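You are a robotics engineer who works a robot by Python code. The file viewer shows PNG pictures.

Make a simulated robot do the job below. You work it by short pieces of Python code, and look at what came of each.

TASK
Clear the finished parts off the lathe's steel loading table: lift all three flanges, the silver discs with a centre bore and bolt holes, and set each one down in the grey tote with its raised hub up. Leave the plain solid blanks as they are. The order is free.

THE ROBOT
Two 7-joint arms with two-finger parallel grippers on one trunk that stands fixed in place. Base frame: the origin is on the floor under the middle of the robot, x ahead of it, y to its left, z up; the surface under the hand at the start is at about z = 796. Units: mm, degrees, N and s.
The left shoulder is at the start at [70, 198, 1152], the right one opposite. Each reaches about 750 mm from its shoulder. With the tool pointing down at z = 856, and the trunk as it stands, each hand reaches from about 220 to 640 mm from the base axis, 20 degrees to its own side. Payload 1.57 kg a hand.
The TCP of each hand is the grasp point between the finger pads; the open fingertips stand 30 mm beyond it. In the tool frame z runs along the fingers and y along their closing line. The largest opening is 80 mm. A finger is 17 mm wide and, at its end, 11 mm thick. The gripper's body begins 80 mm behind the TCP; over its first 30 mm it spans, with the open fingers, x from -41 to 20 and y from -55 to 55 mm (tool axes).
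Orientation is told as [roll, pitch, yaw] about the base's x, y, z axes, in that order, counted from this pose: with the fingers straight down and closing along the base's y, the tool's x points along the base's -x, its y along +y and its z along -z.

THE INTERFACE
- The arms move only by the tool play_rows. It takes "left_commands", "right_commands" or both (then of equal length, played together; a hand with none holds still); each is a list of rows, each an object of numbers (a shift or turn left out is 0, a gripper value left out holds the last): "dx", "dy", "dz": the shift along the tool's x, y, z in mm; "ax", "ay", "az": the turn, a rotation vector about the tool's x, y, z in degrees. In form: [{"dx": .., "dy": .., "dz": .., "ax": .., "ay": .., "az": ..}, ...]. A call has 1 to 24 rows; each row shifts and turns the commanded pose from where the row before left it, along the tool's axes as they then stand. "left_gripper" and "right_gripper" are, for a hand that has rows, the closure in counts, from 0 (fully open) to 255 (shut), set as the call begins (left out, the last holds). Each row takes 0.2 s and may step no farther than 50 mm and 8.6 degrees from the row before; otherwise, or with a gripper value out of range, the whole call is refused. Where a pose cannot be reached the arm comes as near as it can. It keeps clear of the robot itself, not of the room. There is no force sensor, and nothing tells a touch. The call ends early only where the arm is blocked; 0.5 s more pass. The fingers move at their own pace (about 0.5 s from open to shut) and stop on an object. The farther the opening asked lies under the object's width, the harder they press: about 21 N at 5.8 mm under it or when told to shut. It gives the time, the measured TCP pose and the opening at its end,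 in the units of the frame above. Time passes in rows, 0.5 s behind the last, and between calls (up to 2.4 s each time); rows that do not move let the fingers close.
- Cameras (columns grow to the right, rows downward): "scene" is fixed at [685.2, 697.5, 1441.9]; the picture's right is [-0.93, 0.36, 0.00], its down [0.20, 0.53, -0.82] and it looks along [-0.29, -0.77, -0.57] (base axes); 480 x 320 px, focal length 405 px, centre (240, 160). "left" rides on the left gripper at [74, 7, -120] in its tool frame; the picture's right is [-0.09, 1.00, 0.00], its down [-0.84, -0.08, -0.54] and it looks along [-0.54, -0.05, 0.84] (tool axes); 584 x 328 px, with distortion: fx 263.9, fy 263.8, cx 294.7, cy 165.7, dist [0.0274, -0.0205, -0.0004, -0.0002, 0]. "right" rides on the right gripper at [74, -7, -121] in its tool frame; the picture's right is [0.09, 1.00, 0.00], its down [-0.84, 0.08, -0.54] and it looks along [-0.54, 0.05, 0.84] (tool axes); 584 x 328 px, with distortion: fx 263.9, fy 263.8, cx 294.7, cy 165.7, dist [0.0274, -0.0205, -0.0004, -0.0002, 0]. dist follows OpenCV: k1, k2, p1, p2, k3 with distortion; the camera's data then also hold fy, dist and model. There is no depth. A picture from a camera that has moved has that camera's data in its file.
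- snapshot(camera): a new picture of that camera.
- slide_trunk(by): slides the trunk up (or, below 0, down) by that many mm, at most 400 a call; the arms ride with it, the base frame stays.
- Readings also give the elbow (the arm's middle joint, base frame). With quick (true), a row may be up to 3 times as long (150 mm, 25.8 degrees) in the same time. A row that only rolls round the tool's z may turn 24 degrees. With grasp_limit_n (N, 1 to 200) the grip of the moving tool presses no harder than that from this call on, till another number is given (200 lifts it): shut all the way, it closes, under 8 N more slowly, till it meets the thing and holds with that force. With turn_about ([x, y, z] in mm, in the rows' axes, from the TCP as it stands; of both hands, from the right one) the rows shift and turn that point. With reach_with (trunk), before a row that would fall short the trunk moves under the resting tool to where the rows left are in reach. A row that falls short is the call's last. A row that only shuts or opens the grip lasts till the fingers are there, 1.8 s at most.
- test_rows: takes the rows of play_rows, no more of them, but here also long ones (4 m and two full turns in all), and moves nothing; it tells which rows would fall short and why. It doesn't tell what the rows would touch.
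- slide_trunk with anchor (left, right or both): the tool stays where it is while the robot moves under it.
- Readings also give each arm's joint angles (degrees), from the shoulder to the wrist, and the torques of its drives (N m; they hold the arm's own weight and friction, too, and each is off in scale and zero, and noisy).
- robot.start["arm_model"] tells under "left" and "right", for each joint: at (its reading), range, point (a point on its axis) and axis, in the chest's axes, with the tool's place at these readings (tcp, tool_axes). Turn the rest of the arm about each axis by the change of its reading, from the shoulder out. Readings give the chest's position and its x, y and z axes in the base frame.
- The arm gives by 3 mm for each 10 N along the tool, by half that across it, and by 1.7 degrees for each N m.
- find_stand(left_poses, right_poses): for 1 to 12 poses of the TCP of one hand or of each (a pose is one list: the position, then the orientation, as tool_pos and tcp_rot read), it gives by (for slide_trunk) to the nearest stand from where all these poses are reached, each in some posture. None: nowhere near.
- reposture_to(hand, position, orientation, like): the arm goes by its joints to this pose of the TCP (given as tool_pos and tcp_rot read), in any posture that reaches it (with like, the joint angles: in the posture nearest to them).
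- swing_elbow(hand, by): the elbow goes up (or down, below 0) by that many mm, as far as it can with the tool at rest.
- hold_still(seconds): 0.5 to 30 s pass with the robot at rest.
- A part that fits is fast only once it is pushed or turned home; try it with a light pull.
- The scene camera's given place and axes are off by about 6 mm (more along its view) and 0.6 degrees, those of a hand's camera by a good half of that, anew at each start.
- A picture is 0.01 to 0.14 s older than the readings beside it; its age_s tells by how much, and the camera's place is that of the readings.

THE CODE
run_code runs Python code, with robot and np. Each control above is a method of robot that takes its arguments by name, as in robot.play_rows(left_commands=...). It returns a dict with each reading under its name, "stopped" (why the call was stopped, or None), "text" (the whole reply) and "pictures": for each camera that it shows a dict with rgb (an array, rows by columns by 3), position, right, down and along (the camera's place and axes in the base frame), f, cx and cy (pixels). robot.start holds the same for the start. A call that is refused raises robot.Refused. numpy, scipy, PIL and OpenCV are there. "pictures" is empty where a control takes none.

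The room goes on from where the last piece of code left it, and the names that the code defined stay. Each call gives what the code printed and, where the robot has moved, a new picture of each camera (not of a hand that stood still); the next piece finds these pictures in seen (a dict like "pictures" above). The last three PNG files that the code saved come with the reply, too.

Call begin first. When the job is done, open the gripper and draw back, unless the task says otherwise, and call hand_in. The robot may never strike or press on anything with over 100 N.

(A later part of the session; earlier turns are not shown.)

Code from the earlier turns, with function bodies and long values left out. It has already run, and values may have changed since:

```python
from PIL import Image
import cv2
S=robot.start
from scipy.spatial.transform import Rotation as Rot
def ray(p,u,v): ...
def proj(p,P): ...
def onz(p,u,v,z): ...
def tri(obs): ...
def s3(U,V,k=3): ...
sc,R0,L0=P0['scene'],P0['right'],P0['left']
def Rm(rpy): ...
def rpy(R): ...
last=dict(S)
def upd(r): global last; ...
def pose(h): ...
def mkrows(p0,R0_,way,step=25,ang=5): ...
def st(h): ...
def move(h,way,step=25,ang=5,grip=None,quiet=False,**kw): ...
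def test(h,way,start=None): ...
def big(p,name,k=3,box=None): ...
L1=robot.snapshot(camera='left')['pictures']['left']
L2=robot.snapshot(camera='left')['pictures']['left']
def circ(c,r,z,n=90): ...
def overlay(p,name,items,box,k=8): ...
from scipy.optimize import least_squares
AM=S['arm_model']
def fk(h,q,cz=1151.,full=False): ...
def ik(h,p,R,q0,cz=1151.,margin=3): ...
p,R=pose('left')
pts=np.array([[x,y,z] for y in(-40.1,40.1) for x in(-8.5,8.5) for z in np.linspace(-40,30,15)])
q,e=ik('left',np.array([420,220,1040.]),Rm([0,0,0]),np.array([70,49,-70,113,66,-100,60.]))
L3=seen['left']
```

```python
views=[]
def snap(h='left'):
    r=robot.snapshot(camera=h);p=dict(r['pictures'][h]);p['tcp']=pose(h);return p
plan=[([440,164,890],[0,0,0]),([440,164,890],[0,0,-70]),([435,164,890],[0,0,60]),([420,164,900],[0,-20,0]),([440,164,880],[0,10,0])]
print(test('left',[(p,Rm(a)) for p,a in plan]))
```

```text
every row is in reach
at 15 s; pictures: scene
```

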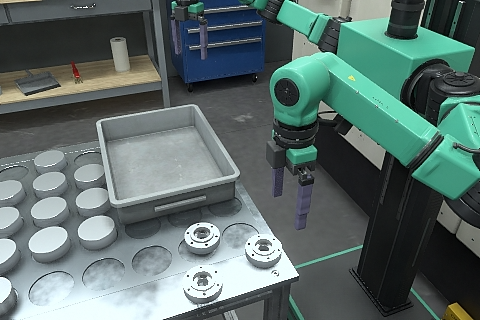

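```python
for p,a in plan:
    move('left',[(p,Rm(a))],step=25,ang=7)
    upd(robot.hold_still(seconds=0.5))
    views.append(snap())
ims=[v['rgb'] for v in views]+[np.zeros_like(views[0]['rgb'])]
Image.fromarray(np.vstack([np.hstack(ims[:3]),np.hstack(ims[3:])])).save('views.png')
```

```text
left [439.2, 164.7, 889.7] [0.3, 0.1, -0.1] w 80.2 q [74.3, 52.7, -72.9, 118.9, 83.7, -98.7, 64.3] elb [238.2, 381.2, 1062.5] tq [9.08, 1.45, 6.55, 0.72, -0.67, 0.16, 0.05] stop None chest 1100.3
left [441.2, 163.2, 890.7] [0.1, -0.1, -70.0] w 80.2 q [75.3, 52.9, -74.3, 118.7, 84.0, -97.5, -5.8] elb [237.4, 383.3, 1065.3] tq [9.93, 0.53, 6.49, 0.36, -0.61, 0.01, 0.08] stop None chest 1102.0
left [434.2, 163.9, 889.4] [-0.2, 0.2, 60.4] w 80.2 q [71.3, 53.6, -70.4, 120.6, 82.6, -98.9, 124.9] elb [233.6, 382.2, 1058.5] tq [8.83, 0.73, 5.92, 0.66, -0.65, 0.06, 0.01] stop None chest 1103.6
left [419.3, 164.3, 900.9] [0.0, -20.0, -0.3] w 80.2 q [68.7, 65.9, -74.7, 141.7, 62.0, -88.3, 73.6] elb [191.2, 414.1, 1063.9] tq [6.84, 1.52, 5.72, 0.42, -0.79, 0.19, 0.09] stop None chest 1103.6
left [439.3, 165.0, 879.5] [0.3, 10.4, -0.2] w 80.2 q [76.6, 47.5, -74.9, 108.0, 91.8, -102.9, 60.3] elb [256.9, 364.3, 1065.1] tq [10.78, 0.6, 6.14, 0.63, -0.42, -0.08, 0.05] stop None chest 1098.7
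at 29 s; pictures: scene, left, views.png
```

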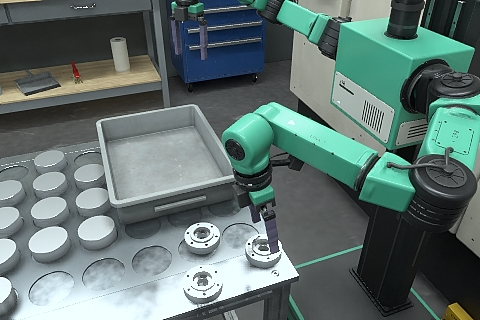

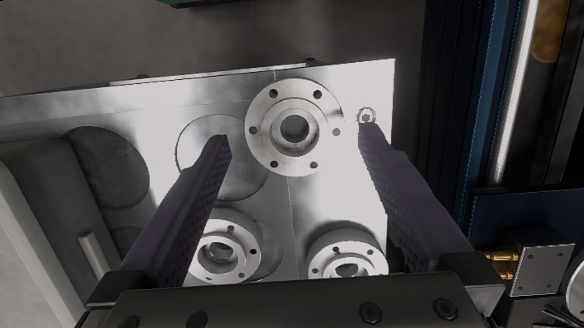

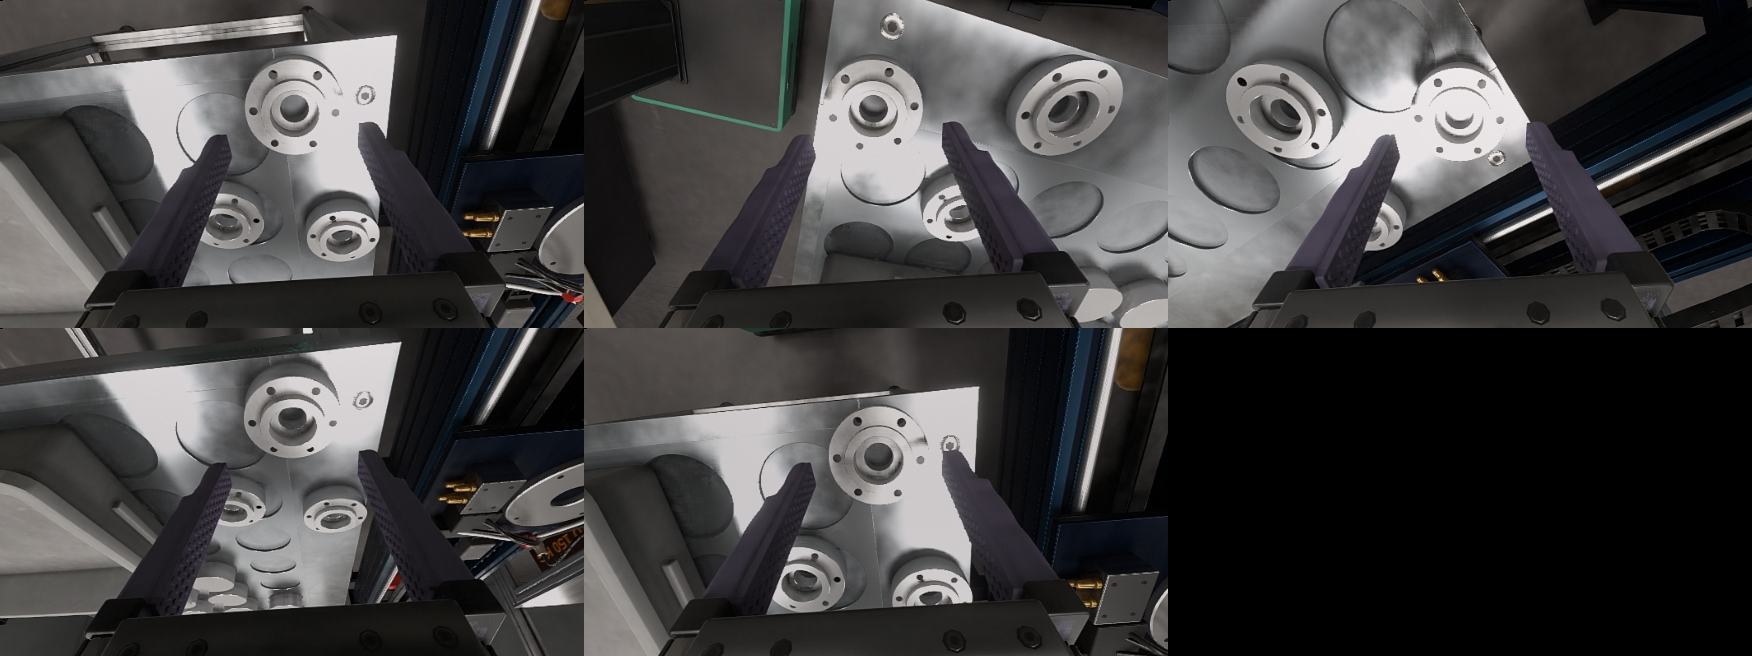

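```python
from scipy import ndimage as ndi
def holes(c,ph,rb=31.):
    t=np.radians(ph+60*np.arange(6));return np.stack([c[0]+rb*np.cos(t),c[1]+rb*np.sin(t),np.full(6,c[2])],1)
def fitc(P):
    P=np.array(P);best=None
    for ph in range(0,60,10):
        f=lambda x:np.concatenate([(lambda d:d[np.argmin(np.linalg.norm(d,axis=1))])(holes([x[0],x[1],821],x[2])[:,:2]-p[:2]) for p in P])
        for dx in(-10,0,10):
          for dy in(-10,0,10):
            s=least_squares(f,[P[:,0].mean()+dx,P[:,1].mean()+dy,ph])
            if best is None or s.cost<best.cost:best=s
    return best.x,best.cost
fb=fitc([onz(L2,*s3(*a),821) for a in[(658,758),(743,754),(798,798),(635,807)]]+[onz(L1,*s3(*a),821) for a in [(753,660)]])
fc=fitc([onz(L1,*s3(*a),821) for a in[(992,595),(1077,602),(1102,660),(968,702),(938,648)]])
print(fb,fc)
FL={'A':[439.4,163.6,23.5],'B':list(fb[0]),'C':list(fc[0])}
def detect(p,P,search=4):
    g=p['rgb'].astype(float).mean(2);out=[]
    for i,X in enumerate(P):
        u,v=proj(p,X)[0];d=np.linalg.norm(X-p['position']);rad=3.0*264/d
        if not(10<u<574 and 10<v<262):continue
        s=max(1.2,rad*0.7)
        dog=ndi.gaussian_filter(g,s*2)-ndi.gaussian_filter(g,s)
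        ui,vi=int(round(u)),int(round(v))
        w=dog[vi-search:vi+search+1,ui-search:ui+search+1]
        a,b=np.unravel_index(np.argmax(w),w.shape)
        if a in(0,2*search) or b in(0,2*search) or w[a,b]<6:continue
        vi+=a-search;ui+=b-search
        n=int(np.ceil(rad+1.5));pt=g[vi-n:vi+n+1,ui-n:ui+n+1]
        yy,xx=np.mgrid[-n:n+1,-n:n+1];rr=np.hypot(xx,yy)
        ring=pt[(rr>rad+.3)&(rr<rad+1.6)];bg=np.median(ring);fg=pt[rr<rad*.5].mean()
        if bg<100 or bg-fg<20 or np.percentile(ring,15)<bg-.6*(bg-fg):continue
        wt=np.clip((bg-pt)/(bg-fg)*2-.4,0,1)*(rr<rad+1.2)
        out.append((i,ui+(wt*xx).sum()/wt.sum(),vi+(wt*yy).sum()/wt.sum()))
    return out
# nominal mount from a view
def mount(p):
    tp,tR=p['tcp'];Rc=np.stack([p['right'],p['down'],p['along']],1)
    return tR.T@(p['position']-tp),tR.T@Rc
for v in views: print(mount(v)[0].round(2),mount(v)[1][:,2].round(4))
allv=views+[L1,L2,L0,L3]
obs=[]
for k,v in enumerate(allv):
    for n,f in FL.items():
        d=detect(v,holes([f[0],f[1],821],f[2]),5)
        obs+=[(k,n,i,u,w) for i,u,w in d]
        print(k,n,len(d),end=' | ')
```

```text
(array([547.86348998,  84.17280254, -30.03247238]), np.float64(0.5296845259678995)) (array([580.73971323, 200.59089313,  19.18397764]), np.float64(0.15124084847897987))
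[  74.42    6.17 -120.67] [-0.5386 -0.05    0.841 ]
[  74.26    5.8  -118.6 ] [-0.5387 -0.0498  0.841 ]
[  73.15    6.66 -120.5 ] [-0.5409 -0.0492  0.8396]
[  74.44    8.59 -120.97] [-0.5392 -0.0483  0.8408]
[  72.82    7.03 -120.78] [-0.5394 -0.0487  0.8407]
0 A 5 | 0 B 2 | 0 C 4 | 1 A 1 | 1 B 2 | 1 C 0 | 2 A 4 | 2 B 3 | 2 C 2 | 3 A 6 | 3 B 1 | 3 C 3 | 4 A 6 | 4 B 1 | 4 C 1 | 5 A 6 | 5 B 2 | 5 C 5 | 6 A 5 | 6 B 2 | 6 C 0 | 7 A 5 | 7 B 5 | 7 C 5 | 8 A 6 | 8 B 2 | 8 C 6 |
at 29 s; pictures: none, as the robot has not moved
```

```python
ms=[mount(v) for v in views]
t0=np.array([74.,7,-120.]);Rc0=Rot.from_matrix(np.array([m[1] for m in ms])).mean().as_matrix()
print(Rc0.round(4))
K=np.array([[263.9,0,294.7],[0,263.8,165.7],[0,0,1]]);DIST=np.array([0.0274,-0.0205,-0.0004,-0.0002,0])
def tcp_from_pic(p):
    Rc=np.stack([p['right'],p['down'],p['along']],1);U,_,Vt=np.linalg.svd(Rc);Rc=U@Vt
    tR=Rc@Rc0.T;tp=p['position']-tR@t0
    if 'tcp' in p:
        tR=Rot.from_matrix(np.array([tR,p['tcp'][1]])).mean().as_matrix();tp=(tp+p['tcp'][0])/2
    return tp,tR
def pc(Xc): return cv2.projectPoints(np.atleast_2d(Xc).astype(float),np.zeros(3),np.zeros(3),K,DIST)[0][:,0]
TP=[tcp_from_pic(v) for v in allv]
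fpts=np.array([[8.5,-40.1,30],[-8.5,-40.1,30],[8.5,40.1,30],[-8.5,40.1,30]])
fpx=(np.array([[341,203],[373,345],[1132,140],[1130,283]])+.5)/6-.5+[170,100]
names='ABC'
def unpack(x):
    tc=t0+x[:3];Rc=Rc0@Rot.from_rotvec(np.radians(x[3:6])).as_matrix()
    fl={n:x[6+4*i:10+4*i] for i,n in enumerate(names)};return tc,Rc,fl,x[18]
def res(x,wf):
    tc,Rc,fl,rb=unpack(x);r=[x[:3]/3.5,x[3:6]/.35]
    dv=x[19:].reshape(-1,6);r.append((dv/[.7,.7,.7,.13,.13,.13]).ravel())
    HH={n:holes([f[0],f[1],f[2]],f[3],rb) for n,f in fl.items()}
    for k in range(len(allv)):
        ob=[o for o in obs if o[0]==k]
        if not ob:continue
        tp=TP[k][0]+dv[k,:3];tR=Rot.from_rotvec(np.radians(dv[k,3:])).as_matrix()@TP[k][1]
        X=np.array([HH[o[1]][o[2]] for o in ob]);uv=np.array([o[3:] for o in ob])
        r.append(((pc(((X-tp)@tR-tc)@Rc)-uv)/.35).ravel())
    r.append(((pc((fpts-tc)@Rc)-fpx)*wf).ravel())
    return np.concatenate(r)
x0=np.r_[np.zeros(6),np.concatenate([[FL[n][0],FL[n][1],821,FL[n][2]] for n in names]),31,np.zeros(6*len(allv))]
for wf in (0,1.2):
    s=least_squares(res,x0,args=(wf,),loss='soft_l1');tc,Rc,fl,rb=unpack(s.x)
    print(wf,s.cost,len(s.fun),s.x[:6].round(2),{n:f.round(1) for n,f in fl.items()},rb,(pc((fpts-tc)@Rc)-fpx).round(1).tolist())
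    print(np.sqrt(np.diag(np.linalg.inv(s.jac.T@s.jac)))[:19].round(2))
print(s.x[19:].reshape(-1,6).round(2))
```

```text
[[-9.140e-02 -8.371e-01 -5.394e-01]
 [ 9.958e-01 -7.700e-02 -4.920e-02]
 [-3.000e-04 -5.416e-01  8.406e-01]]
0 23.176445309048763 248 [ 1.53  0.38 -0.51  0.18  0.26  0.02] {'A': array([437. , 165.2, 821.5,  23.5]), 'B': array([545.2,  86.6, 821.4, -29.6]), 'C': array([578.2, 202.4, 821.1,  19.3])} 30.975187633174553 [[0.9, -1.7], [1.5, -2.0], [-1.4, -2.2], [-2.1, -1.5]]
[0.83 0.79 1.81 0.16 0.19 0.24 0.53 0.54 1.76 0.3  0.84 0.86 1.86 0.41
 0.78 0.91 1.86 0.36 0.13]
1.2 25.60594982112798 248 [ 1.3   0.19  2.36  0.2   0.28 -0.  ] {'A': array([437. , 165.2, 819. ,  23.5]), 'B': array([545. ,  86.8, 818.8, -29.6]), 'C': array([578.1, 202.3, 818.5,  19.3])} 30.91964162848341 [[0.1, -0.0], [0.8, 0.0], [-0.2, -0.5], [-1.0, 0.4]]
[0.64 0.59 0.88 0.16 0.18 0.2  0.48 0.4  1.   0.26 0.82 0.73 1.14 0.38
 0.78 0.76 1.15 0.33 0.12]
[[ 0.76 -0.45  0.51 -0.03 -0.01  0.04]
 [ 0.06  0.1  -0.06  0.02  0.01  0.04]
 [-0.26  0.03 -0.07  0.02 -0.01  0.  ]
 [-0.86  0.06 -0.35  0.02  0.01 -0.02]
 [ 0.37 -0.52  0.47 -0.02 -0.01 -0.04]
 [-0.31  0.07 -0.01 -0.01 -0.02  0.01]
 [ 0.18  0.34  0.01  0.    0.03  0.02]
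 [ 0.31  0.28 -0.23  0.08 -0.03  0.  ]
 [-0.31 -0.03 -0.14  0.    0.05 -0.05]]
at 29 s; pictures: none, as the robot has not moved
```

```python
TC,RC,FLc,RB=unpack(s.x)
def fix(p):
    tp,tR=tcp_from_pic(p);q=dict(p);Rc=tR@RC
    q.update(position=tp+tR@TC,right=Rc[:,0],down=Rc[:,1],along=Rc[:,2],tp=tp,tR=tR);return q
def gpose(c,zc,yaw,tilt):
    # finger centre line passes through (c, zc) 24 mm beyond the TCP
    R=Rm([0,-tilt,yaw]);return np.array([c[0],c[1],zc])-R[:,2]*24,R
q0=np.array([74,20,-75,80,75,-90,40.])
for tilt in(15,20):
  for c,yaw in[((437,165),0),((545,87),-10),((578,202),0),((500,-110),-35),((600,-110),-30),((510,-210),-40)]:
    for dz in (0,110):
        p,R=gpose(c,812+dz,yaw,tilt);print(tilt,c,dz,ik('left',p,R,q0,1100.))
way=[([440,164,960],Rm([0,0,0])),([500,-60,960],Rm([0,-10,-35]))]
print(test('left',way))
```

```text
15 (437, 165) 0 (array([ 60.,  61., -76., 132.,  57., -85.,  70.]), 0.0)
15 (437, 165) 110 (array([ 73.,  60., -65., 134.,  77., -98.,  70.]), 0.0)
15 (545, 87) 0 (array([ 68.,  33., -77.,  98.,  60., -84.,  53.]), 0.0)
15 (545, 87) 110 (array([ 79.,  32., -70.,  99.,  70., -96.,  52.]), 0.0)
15 (578, 202) 0 (array([ 68.,  43., -74.,  91.,  63., -80.,  47.]), 0.0)
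15 (578, 202) 110 (array([ 79.,  42., -68.,  92.,  71., -94.,  46.]), 0.0)
15 (500, -110) 0 (array([ 72.,   3., -84.,  82.,  62., -81.,  43.]), 0.0)
15 (500, -110) 110 (array([ 83.,   2., -76.,  84.,  71., -92.,  43.]), 0.0)
15 (600, -110) 0 (array([ 83., -20., -97.,  30.,  85., -67.,  21.]), 5.7)
15 (600, -110) 110 (array([ 96., -20., -91.,  30.,  89., -78.,  20.]), 4.6)
15 (510, -210) 0 (array([ 81., -20., -95.,  52.,  76., -68.,  35.]), 8.9)
15 (510, -210) 110 (array([ 97., -20., -91.,  53.,  88., -77.,  34.]), 7.8)
20 (437, 165) 0 (array([ 57.,  63., -77., 135.,  49., -82.,  72.]), 0.0)
20 (437, 165) 110 (array([ 71.,  62., -66., 139.,  71., -95.,  71.]), 0.0)
20 (545, 87) 0 (array([ 65.,  36., -77., 103.,  54., -81.,  56.]), 0.0)
20 (545, 87) 110 (array([ 77.,  35., -70., 105.,  66., -93.,  55.]), 0.0)
20 (578, 202) 0 (array([ 65.,  46., -74.,  97.,  58., -76.,  50.]), 0.0)
20 (578, 202) 110 (array([ 76.,  46., -68.,  99.,  67., -90.,  48.]), 0.0)
20 (500, -110) 0 (array([ 70.,   7., -85.,  89.,  56., -78.,  47.]), 0.0)
20 (500, -110) 110 (array([ 81.,   6., -76.,  92.,  67., -89.,  46.]), 0.0)
20 (600, -110) 0 (array([ 77., -12., -86.,  44.,  67., -68.,  28.]), 0.0)
20 (600, -110) 110 (array([ 88., -11., -79.,  48.,  72., -80.,  28.]), 0.0)
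20 (510, -210) 0 (array([ 75., -19., -88.,  55.,  63., -71.,  36.]), 0.0)
20 (510, -210) 110 (array([ 87., -19., -79.,  58.,  70., -82.,  36.]), 0.0)
every row is in reach
at 29 s; pictures: scene
```

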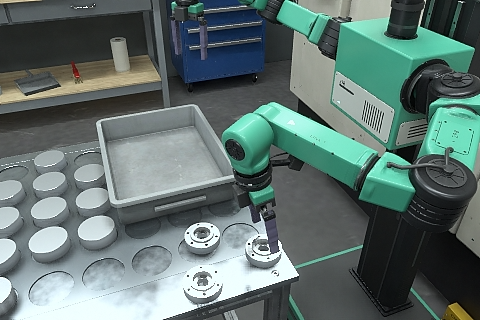

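```python
move('left',way,step=25,ang=6)
T1=fix(snap());big(T1,'T1.png')
w2=[gpose((500,-195),925,-40,20)]
print(test('left',w2))
move('left',w2,step=25,ang=6)
T2=fix(snap());big(T2,'T2.png')
```

```text
left [501.1, -58.8, 960.7] [0.0, -10.1, -34.7] w 80.2 q [87.4, 9.3, -75.8, 86.6, 79.6, -95.9, 40.7] elb [317.6, 213.0, 1095.9] tq [11.35, 0.45, 6.15, 0.63, -0.77, 0.28, 0.08] stop None chest 1101.6
every row is in reach
left [493.4, -190.8, 947.5] [-0.1, -20.0, -39.8] w 80.2 q [86.7, -11.5, -80.7, 70.2, 70.5, -82.9, 40.9] elb [308.1, 121.9, 1095.4] tq [10.51, 0.24, 5.71, 0.83, -0.83, 0.38, 0.08] stop None chest 1105.0
at 34 s; pictures: scene, left, T1.png, T2.png
```

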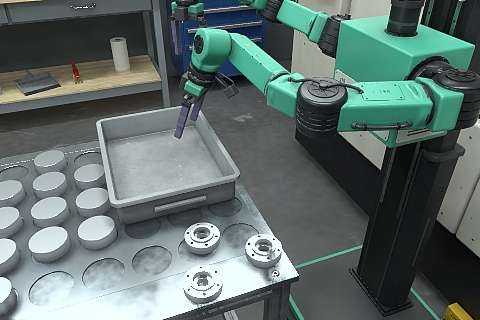

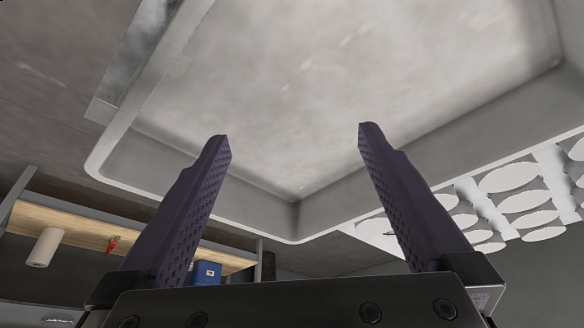

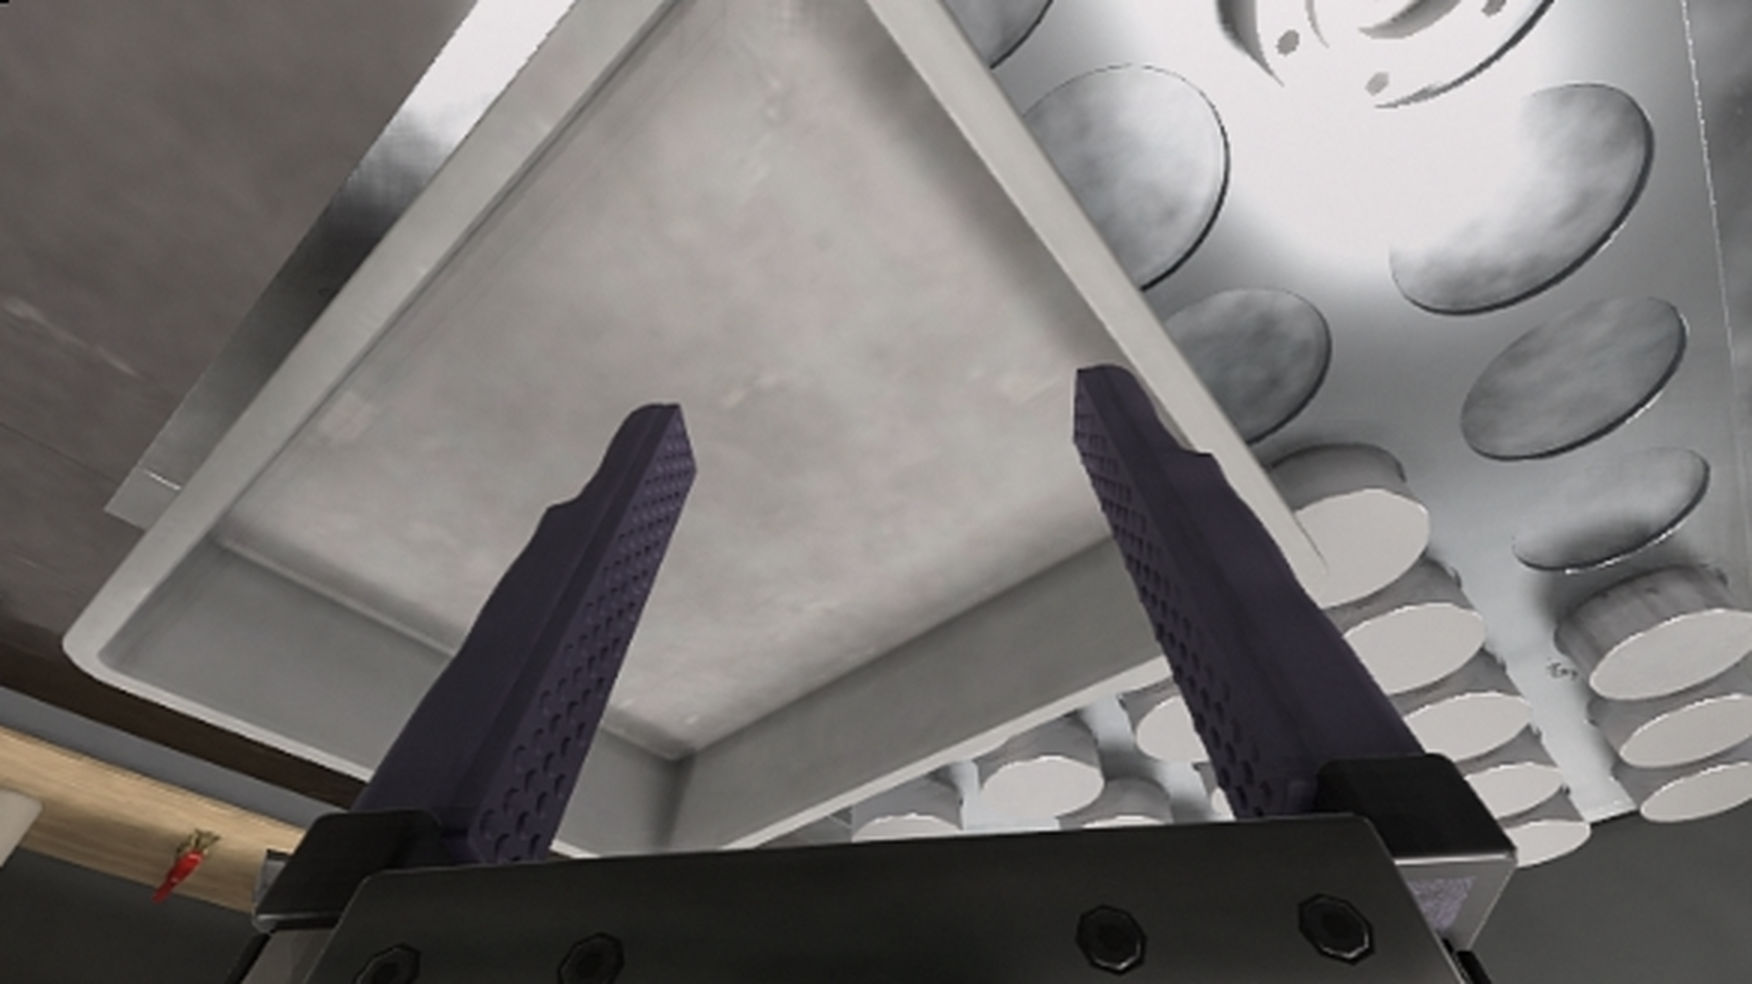

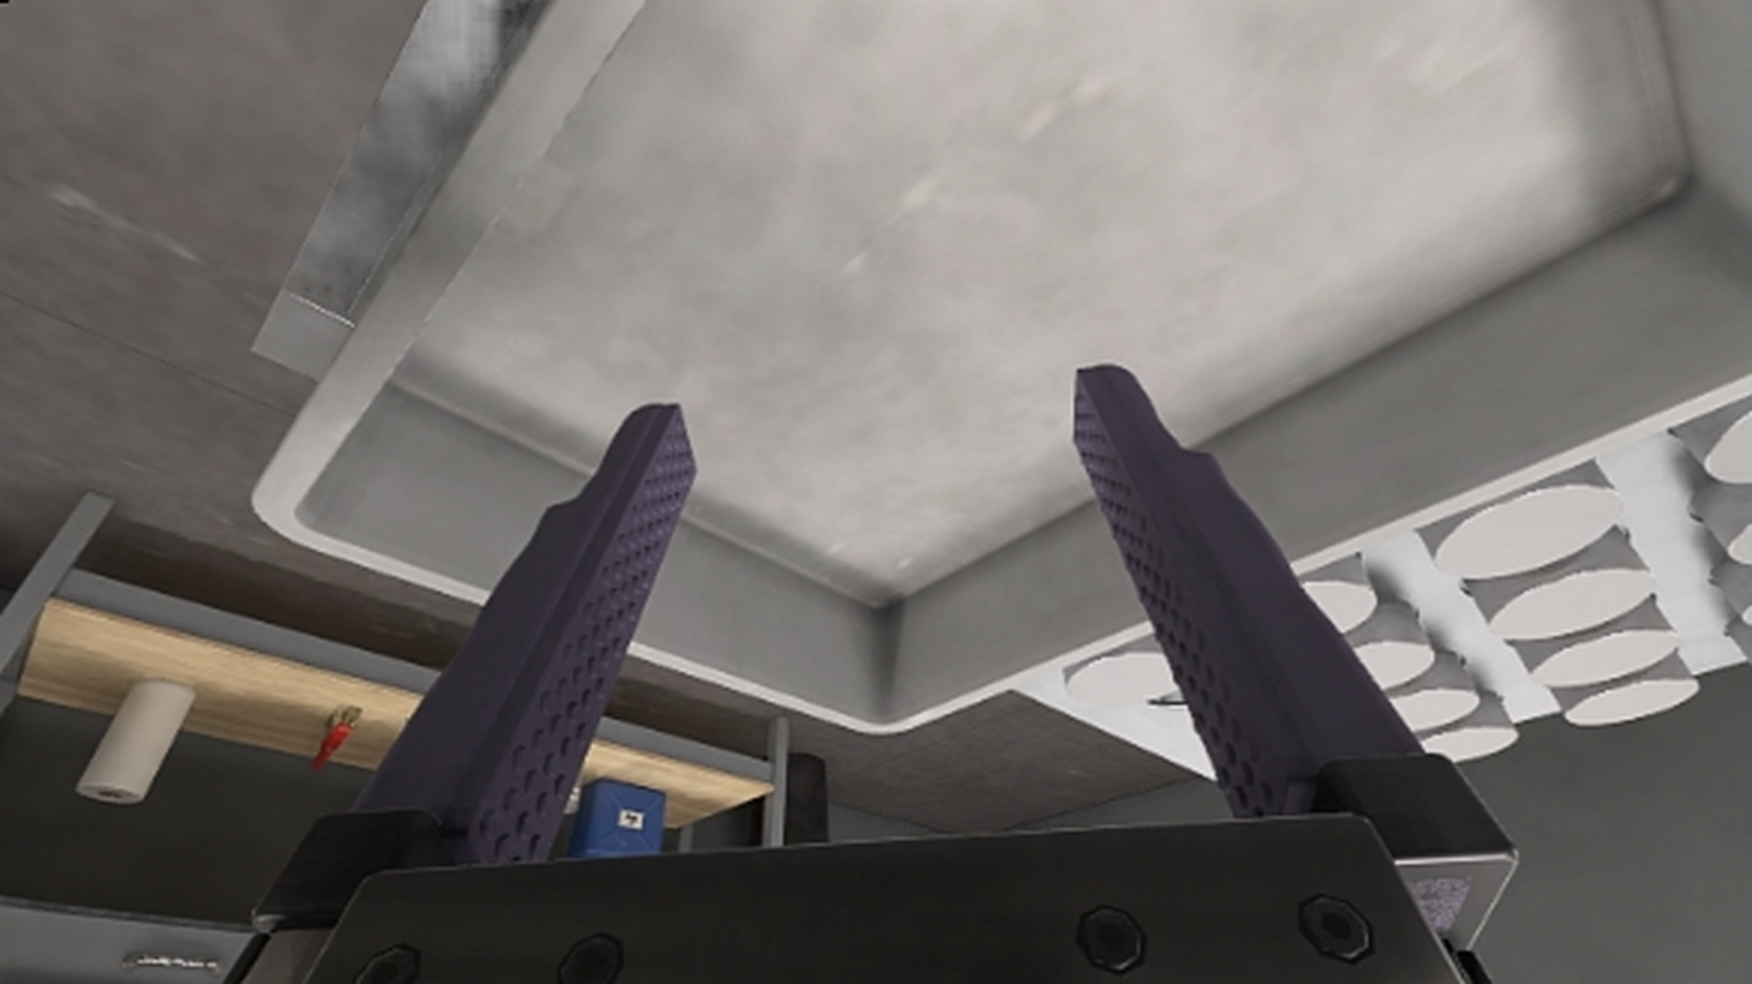

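```python
def ortho(p,z,xr,yr,res_=1.):
    xs=np.arange(*xr,res_);ys=np.arange(*yr,res_);X,Y=np.meshgrid(xs,ys,indexing='ij')
    uv=proj(p,np.stack([X.ravel(),Y.ravel(),np.full(X.size,z)],1)).astype(np.float32).reshape(*X.shape,2)
    return cv2.remap(p['rgb'],uv[...,0],uv[...,1],cv2.INTER_LINEAR)
def bp(a):
    g=a.astype(float).mean(2);return ndi.gaussian_filter(g,1.5)-ndi.gaussian_filter(g,8)
for z in range(794,816,2):
    a=bp(ortho(T1,z,(500,620),(-220,-100)))[10:-10,10:-10];b=bp(ortho(T2,z,(500,620),(-220,-100)))[10:-10,10:-10]
    print(z,round(float(np.corrcoef(a.ravel(),b.ravel())[0,1]),3),end=' | ')
print()
print(tri([(T1,*s3(762,384)),(T2,*s3(918,195))]),tri([(T1,*s3(732,402)),(T2,*s3(853,265))]),tri([(T1,*s3(690,718)),(T2,*s3(902,563))]))
print('rim',tri([(T1,*s3(66,645)),(T2,*s3(253,500))]),'table corner',tri([(T1,*s3(105,510)),(T2,*s3(252,349))]))
for a in[(668,0),(400,310),(105,655)]:print(onz(T1,*s3(*a),874).round(0))
for a in[(868,0),(1070,280),(1200,450)]:print(onz(T1,*s3(*a),874).round(0))
print('table corner near', tri([(fix(L1),*s3(1163,89)),(fix(L2),*s3(1161,379))]))
```

```text
794 0.026 | 796 0.03 | 798 0.034 | 800 0.036 | 802 0.037 | 804 0.038 | 806 0.038 | 808 0.038 | 810 0.036 | 812 0.034 | 814 0.033 | 
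(array([ 655.2, -301.4,  531.4]), [4.4, 4.4]) (array([ 717.4, -429.4,  399.3]), [18.7, 18.7]) (array([ 681.3, -356.1,  798.5]), [1.0, 1.0])
rim (array([ 419.7, -408.9,  864.3]), [0.3, 0.3]) table corner (array([ 396.1, -430.6,  790.8]), [0.1, 0.1])
[429. -53. 874.]
[ 430. -161.  874.]
[ 432. -385.  874.]
[455. -21. 874.]
[536. -22. 874.]
[612. -20. 874.]
table corner near (array([394.7, 242.5, 799.3]), [0.0, 0.0])
at 34 s; pictures: none, as the robot has not moved
```

```python
a=ortho(T1,803,(420,720),(-400,0));b=ortho(T2,803,(420,720),(-400,0))
f=lambda x:np.clip((x.astype(float)-np.median(x))*4+128,0,255).astype(np.uint8)
Image.fromarray(np.hstack([f(a),f(b)])).resize((1600,600)).save('o1.png')
for z in range(794,816,2):
    out=[]
    for xr,yr in[((490,575),(-190,-100)),((560,660),(-160,-70))]:
        a=ortho(T1,z,xr,yr);b=ortho(T2,z,xr,yr)
        m=ndi.binary_erosion((a.mean(2)>110)&(b.mean(2)>110),iterations=16)
        out.append((int(m.sum()),round(float(np.corrcoef(bp(a)[m],bp(b)[m])[0,1]),3) if m.sum()>20 else None))
    print(z,out)
```

```text
794 [(1871, 0.462), (3908, 0.617)]
796 [(1899, 0.508), (3916, 0.707)]
798 [(1922, 0.543), (3923, 0.766)]
800 [(1942, 0.558), (3929, 0.797)]
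802 [(1939, 0.564), (3934, 0.793)]
804 [(1945, 0.543), (3938, 0.749)]
806 [(1945, 0.505), (3941, 0.68)]
808 [(1938, 0.454), (3943, 0.589)]
810 [(1931, 0.388), (3944, 0.496)]
812 [(1927, 0.32), (3944, 0.408)]
814 [(1917, 0.263), (3944, 0.342)]
at 34 s; pictures: o1.png
```

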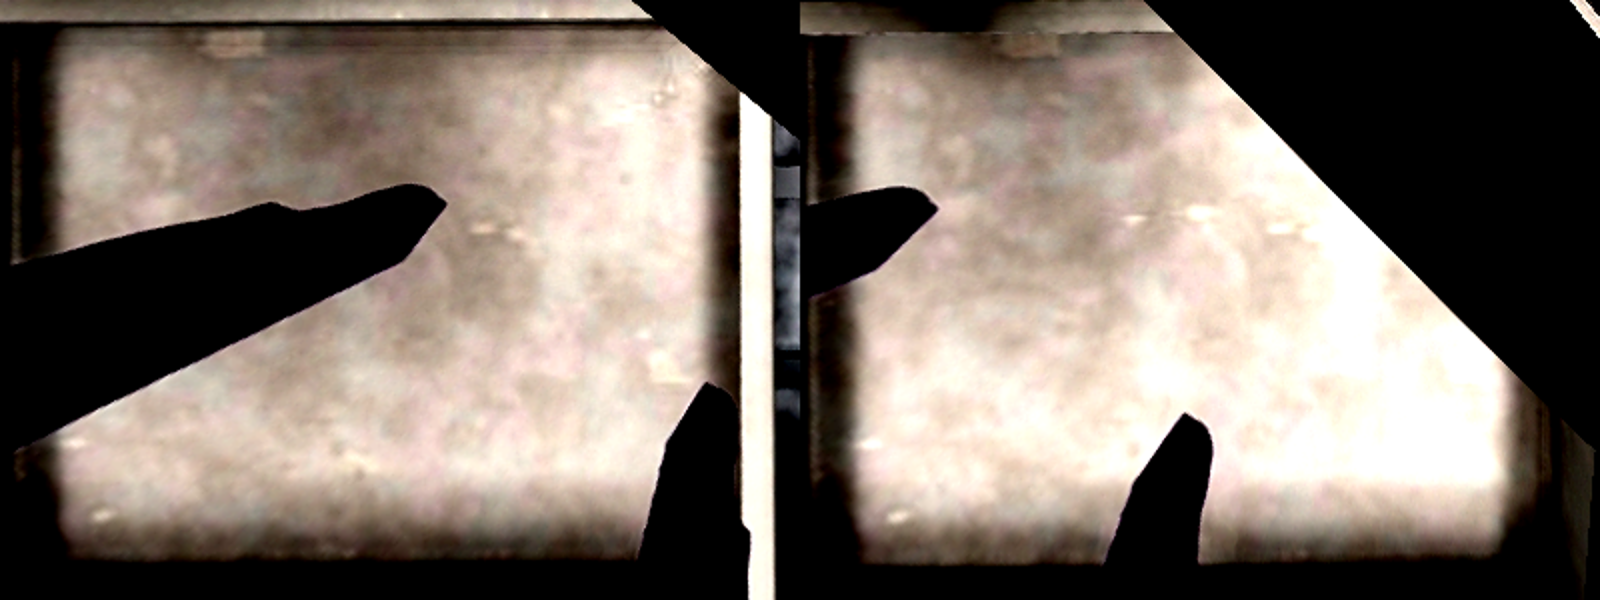

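```python
def locate(n,p=None,draw=True):
    p=fix(snap()) if p is None else p
    f=FLc[n];d=detect(p,holes(f[:3],f[3],RB),6)
    idx=[o[0] for o in d];uv=np.array([o[1:] for o in d])
    fn=lambda x:np.r_[((proj(p,holes(x[:3],x[3],RB)[idx])-uv)/.35).ravel(),(x[2]-f[2])/1.0]
    s=least_squares(fn,f,loss='soft_l1');c=s.x[:3]
    ct=p['tR'].T@(c-p['tp'])
    print(n,'holes',len(d),'centre',s.x.round(1),'in tool',ct.round(1),'rms',np.sqrt(np.mean((s.fun[:-1]*.35)**2)).round(2))
    if draw:
        fp=np.array([[x,y,z] for y in(-40.1,40.1) for x in(-8.5,8.5) for z in np.linspace(-10,30,9)])@p['tR'].T+p['tp']
        overlay(p,'o1.png',[(circ(c,37.5,c[2]),(255,0,0)),(holes(c,s.x[3],RB),(0,255,0)),(fp,(255,255,0))],(180,50,420,230),k=5)
    return c,p
def rel(h,d,step=10,**kw):
    p,R=pose(h);return move(h,[(p+np.array(d,float),R)],step=step,**kw)
yawA=-25
w=[gpose((490,0),935,-30,20),gpose(FLc['A'],920,yawA,20),gpose(FLc['A'],848,yawA,20)]
print(test('left',w))
move('left',w[:2],step=25);move('left',w[2:],step=15)
c,p=locate('A')
```

```text
every row is in reach
left [431.0, 168.9, 941.7] [-0.2, -20.2, -25.1] w 80.2 q [75.7, 70.7, -68.6, 138.2, 79.5, -83.4, 41.5] elb [177.0, 426.3, 1083.4] tq [7.59, 1.04, 5.61, -0.59, -0.75, 0.21, 0.1] stop None chest 1098.8
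left [429.6, 169.2, 870.8] [0.4, -19.9, -25.1] w 80.2 q [65.9, 71.0, -75.8, 137.9, 64.8, -75.0, 42.6] elb [169.8, 425.7, 1060.5] tq [7.46, 1.7, 6.02, 1.07, -0.71, 0.2, 0.11] stop None chest 1098.8
Traceback (most recent call last):
  File "code18", line 20, in <module>
    c,p=locate('A')
        ~~~~~~^^^^^
  File "code18", line 7, in locate
    s=least_squares(fn,f,loss='soft_l1');c=s.x[:3]
  File "code18", line 6, in <lambda>
    fn=lambda x:np.r_[((proj(p,holes(x[:3],x[3],RB)[idx])-uv)/.35).ravel(),(x[2]-f[2])/1.0]
                        ~~~~^^^^^^^^^^^^^^^^^^^^^^^^^^^^^
  File "code2", line 16, in proj
    return cv2.projectPoints(c,np.zeros(3),np.zeros(3),K,np.array(p['dist']))[0][:,0]
           ~~~~~~~~~~~~~~~~~~~~~~~~~~~~~~~~~~~~~~~~~~~~~~~~~~~~~~~~~~~~~~~~~~~~~^^^^^
TypeError: 'NoneType' object is not subscriptable
at 40 s; pictures: scene, left
```

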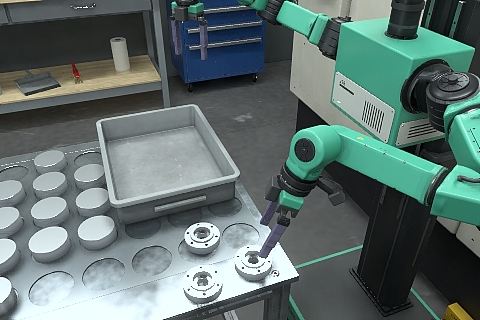

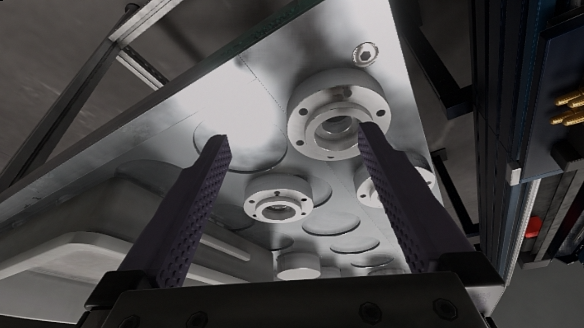

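```python
pa=fix(snap());big(pa,'o1.png')
sc1=robot.snapshot(camera='scene')['pictures']['scene']
box=(150,180,330,320)
im=np.hstack([np.array(Image.fromarray(x['rgb']).crop(box).resize((900,700),Image.LANCZOS)) for x in (sc,sc1)])
Image.fromarray(im).save('o2.png')
```

```text
at 40 s; pictures: o1.png, o2.png
```

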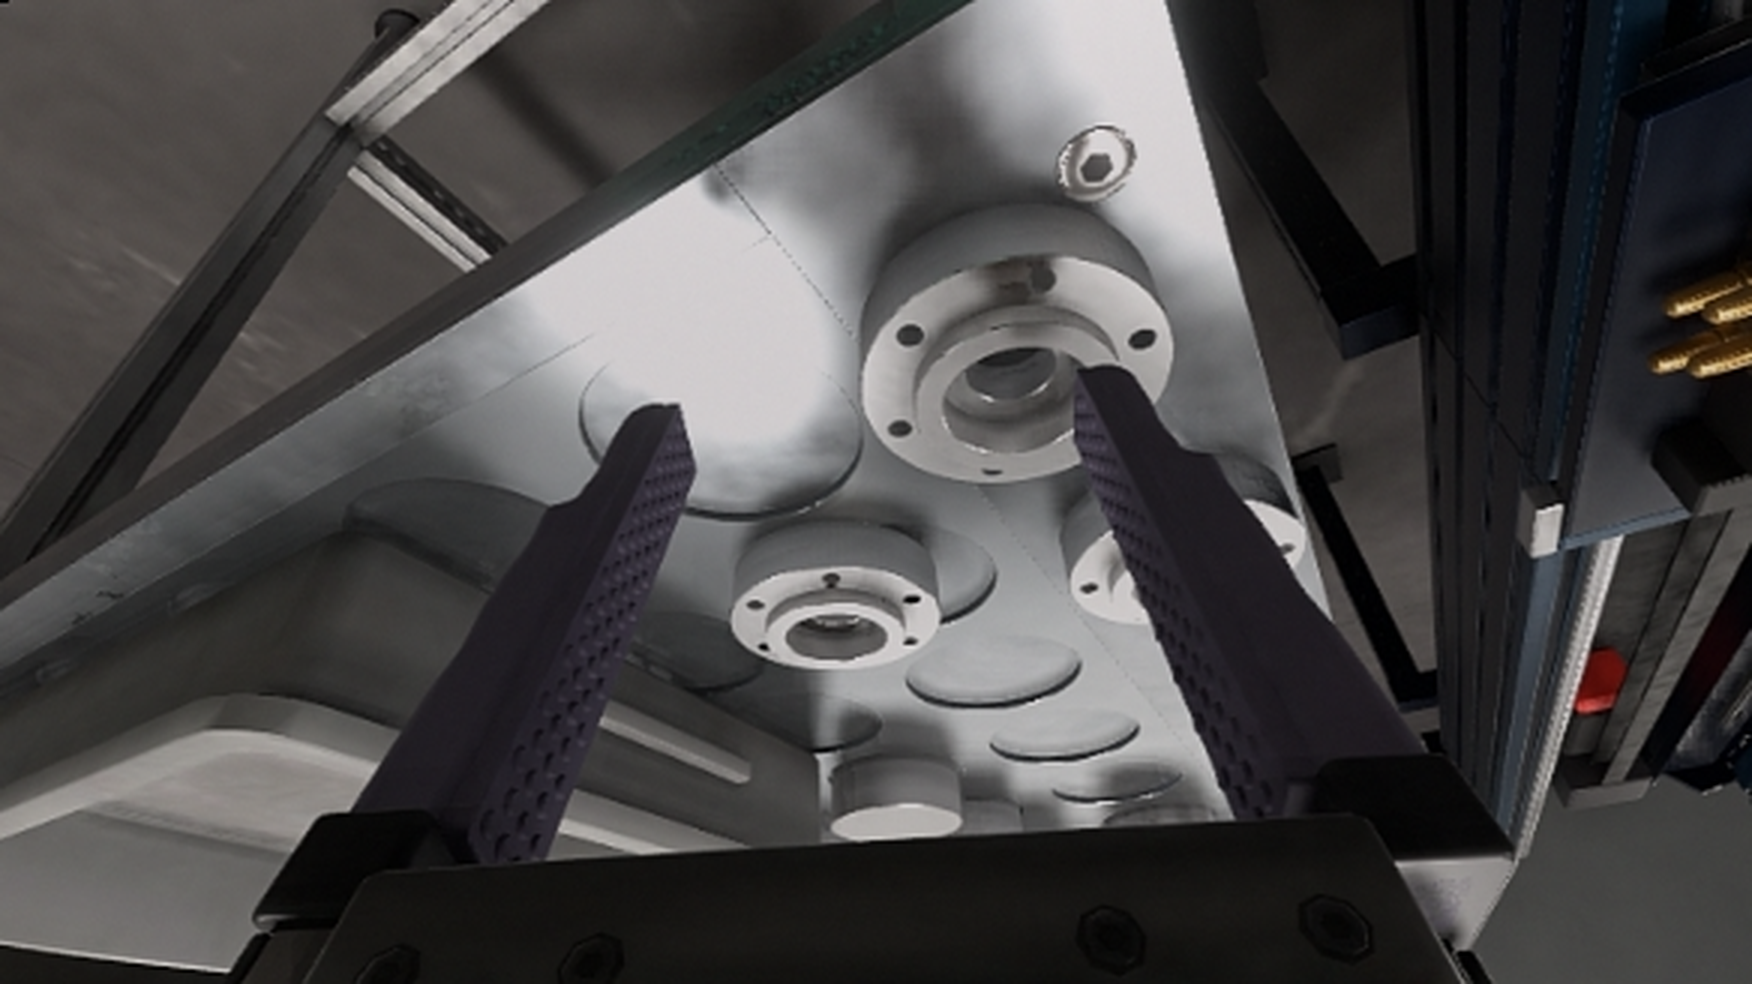

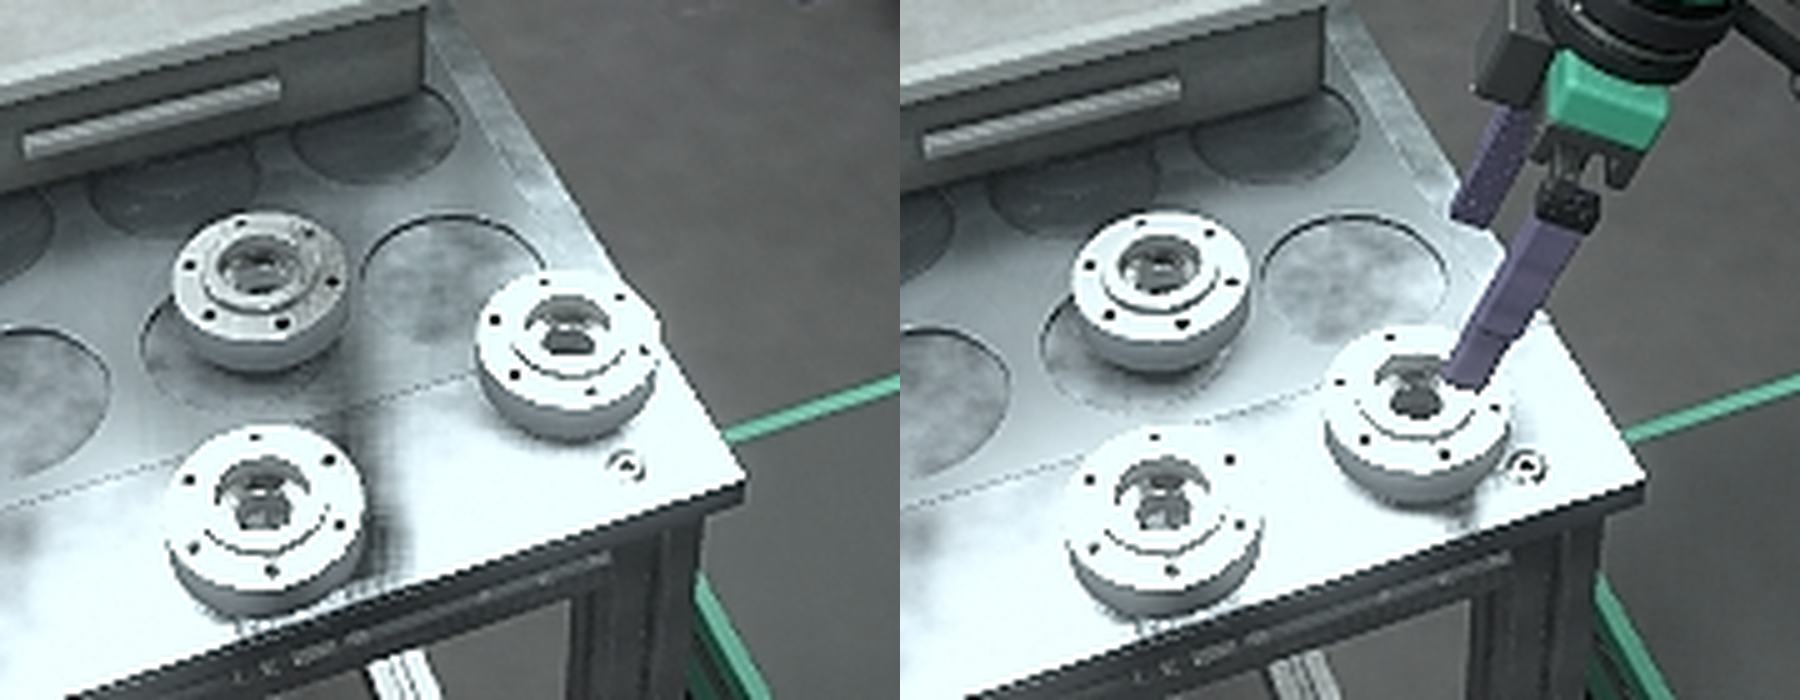

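```python
pts=[onz(pa,*s3(*a),819) for a in[(1041,278),(1141,339),(909,335),(899,429),(991,471)]]
x,cst=fitc(pts);print(x,cst)
FLc['A']=np.array([x[0],x[1],819,x[2]])
upd(robot.hold_still(seconds=2))
c,p=locate('A')
print('bolt',onz(p,*s3(1096,165),801))
```

```text
[467.87567706 186.88368083  26.90759714] 0.7284828348362692
A holes 3 centre [468.8 186.8 818.1  27. ] in tool [-8.  32.3 59.5] rms 0.12
bolt [434.9347649  221.39032782 801.        ]
at 42 s; pictures: scene, o1.png
```

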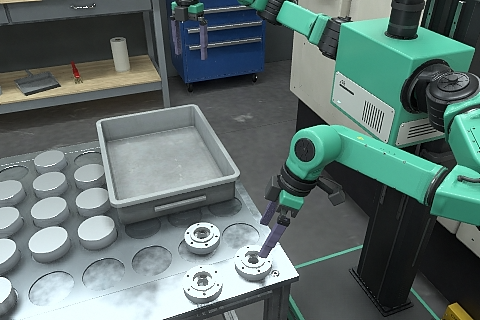

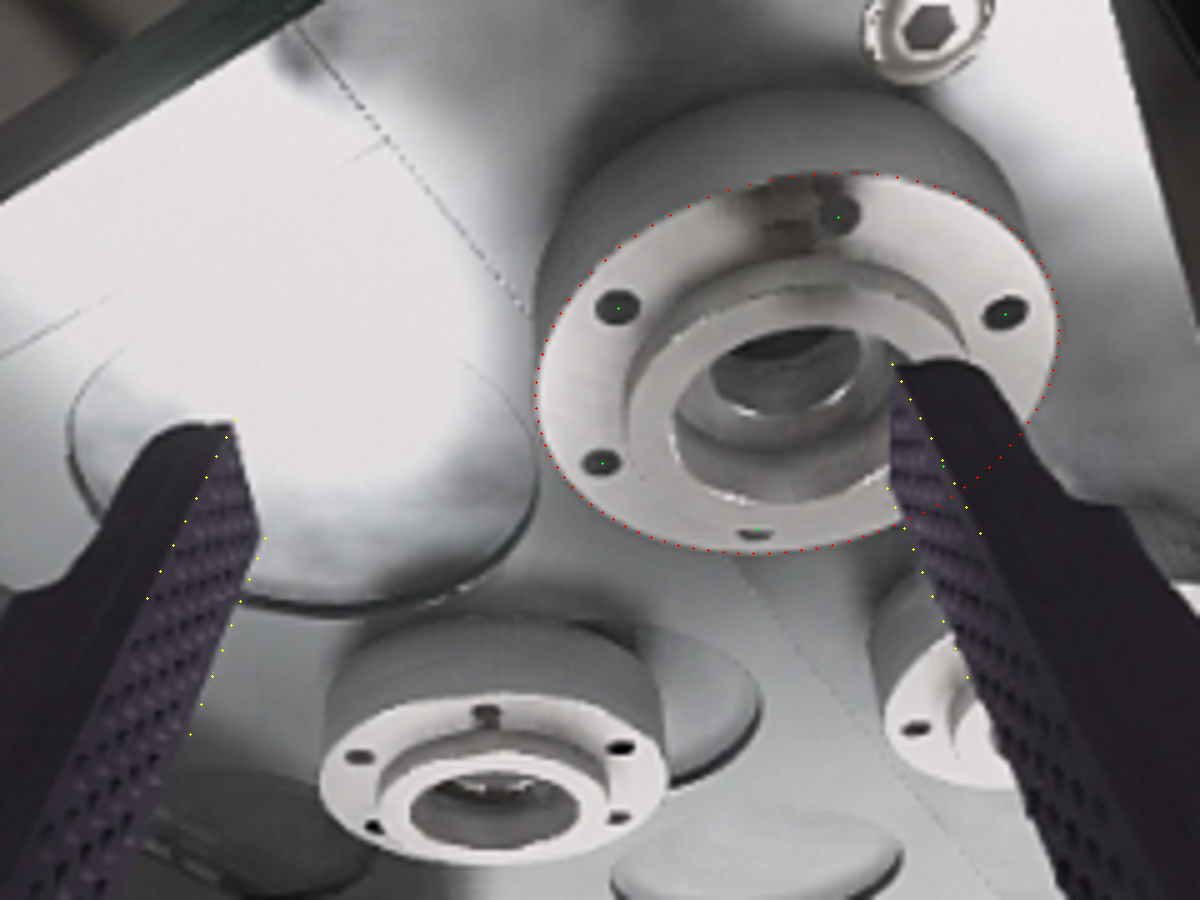

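```python
FLc['A'][:2]=[468.5,186.8]
move('left',[gpose(FLc['A'],848,yawA,20),gpose(FLc['A'],836,yawA,20)],step=12)
c,p=locate('A')
```

```text
left [460.6, 189.7, 859.2] [0.3, -20.0, -25.2] w 80.2 q [65.9, 69.4, -76.9, 129.4, 65.6, -71.6, 36.3] elb [176.4, 424.9, 1061.9] tq [7.41, 2.55, 6.04, 1.2, -0.86, 0.38, 0.09] stop None chest 1102.6
A holes 4 centre [469.2 186.4 818.5  27.1] in tool [ 5.6  0.8 41.3] rms 0.2
at 43 s; pictures: scene, left, o1.png
```

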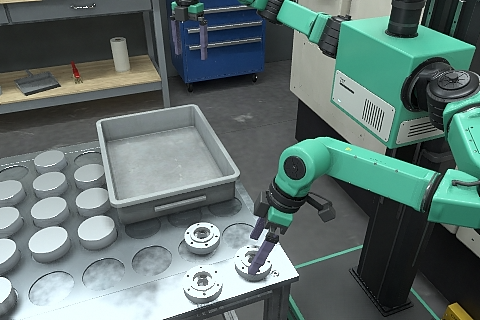

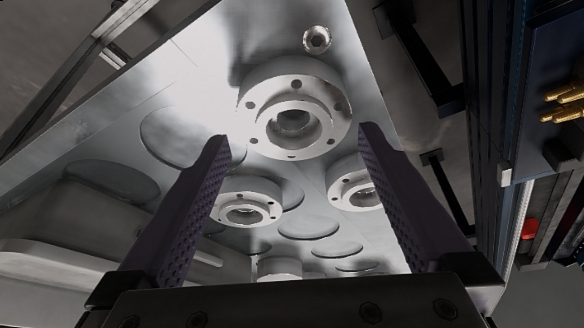

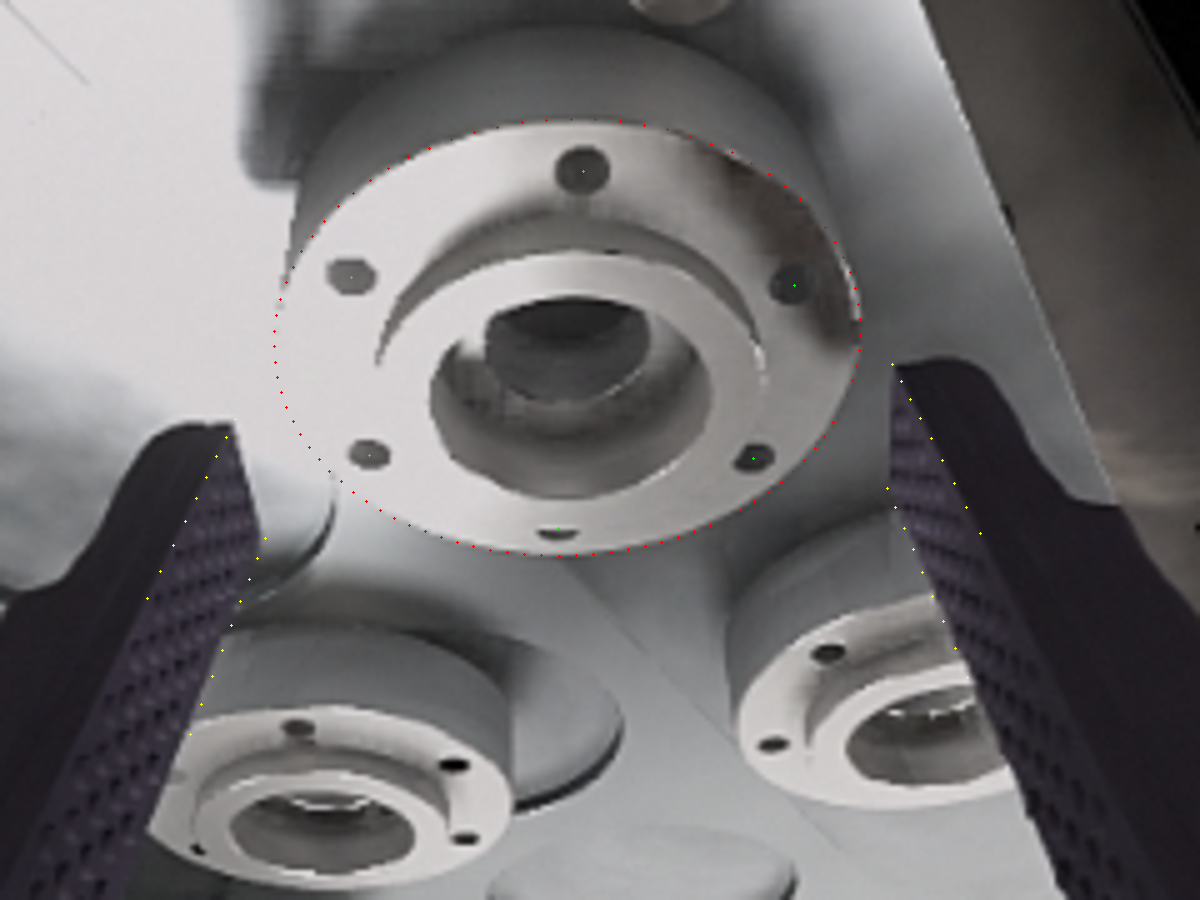

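```python
def want(p): return np.array([0,0,24.])+7.5*p['tR'][2]
def approach(c,p,above):
    ct=p['tR'].T@(c-p['tp']);d=p['tR']@(ct-want(p))+[0,0,above];print('delta',d.round(1));return d
rel('left',approach(c,p,15),step=6)
c,p=locate('A')
ct=p['tR'].T@(c-p['tp'])
if abs(ct[1])<1.3:
    rel('left',approach(c,p,0),step=5)
    c,p=locate('A')
```

```text
delta [  1.    0.5 -10.7]
left [461.5, 189.7, 849.7] [0.3, -20.0, -25.2] w 80.2 q [64.6, 69.2, -77.7, 128.7, 64.0, -70.3, 36.3] elb [178.2, 423.3, 1058.3] tq [7.46, 2.53, 6.0, 1.06, -0.86, 0.39, 0.06] stop None chest 1102.6
A holes 3 centre [468.3 186.5 819.6  27. ] in tool [ 2.6 -0.3 31.3] rms 0.1
delta [ -0.   -0.3 -15.2]
left [460.6, 189.7, 832.7] [0.3, -20.0, -25.2] w 80.2 q [62.7, 68.5, -78.8, 127.7, 61.3, -68.5, 36.7] elb [175.0, 419.6, 1053.2] tq [7.51, 2.13, 6.06, 1.17, -0.83, 0.36, 0.08] stop None chest 1102.6
A holes 2 centre [468.1 186.8 818.4  26.6] in tool [-2.4  0.5 16.6] rms 0.15
at 45 s; pictures: scene, left, o1.png
```

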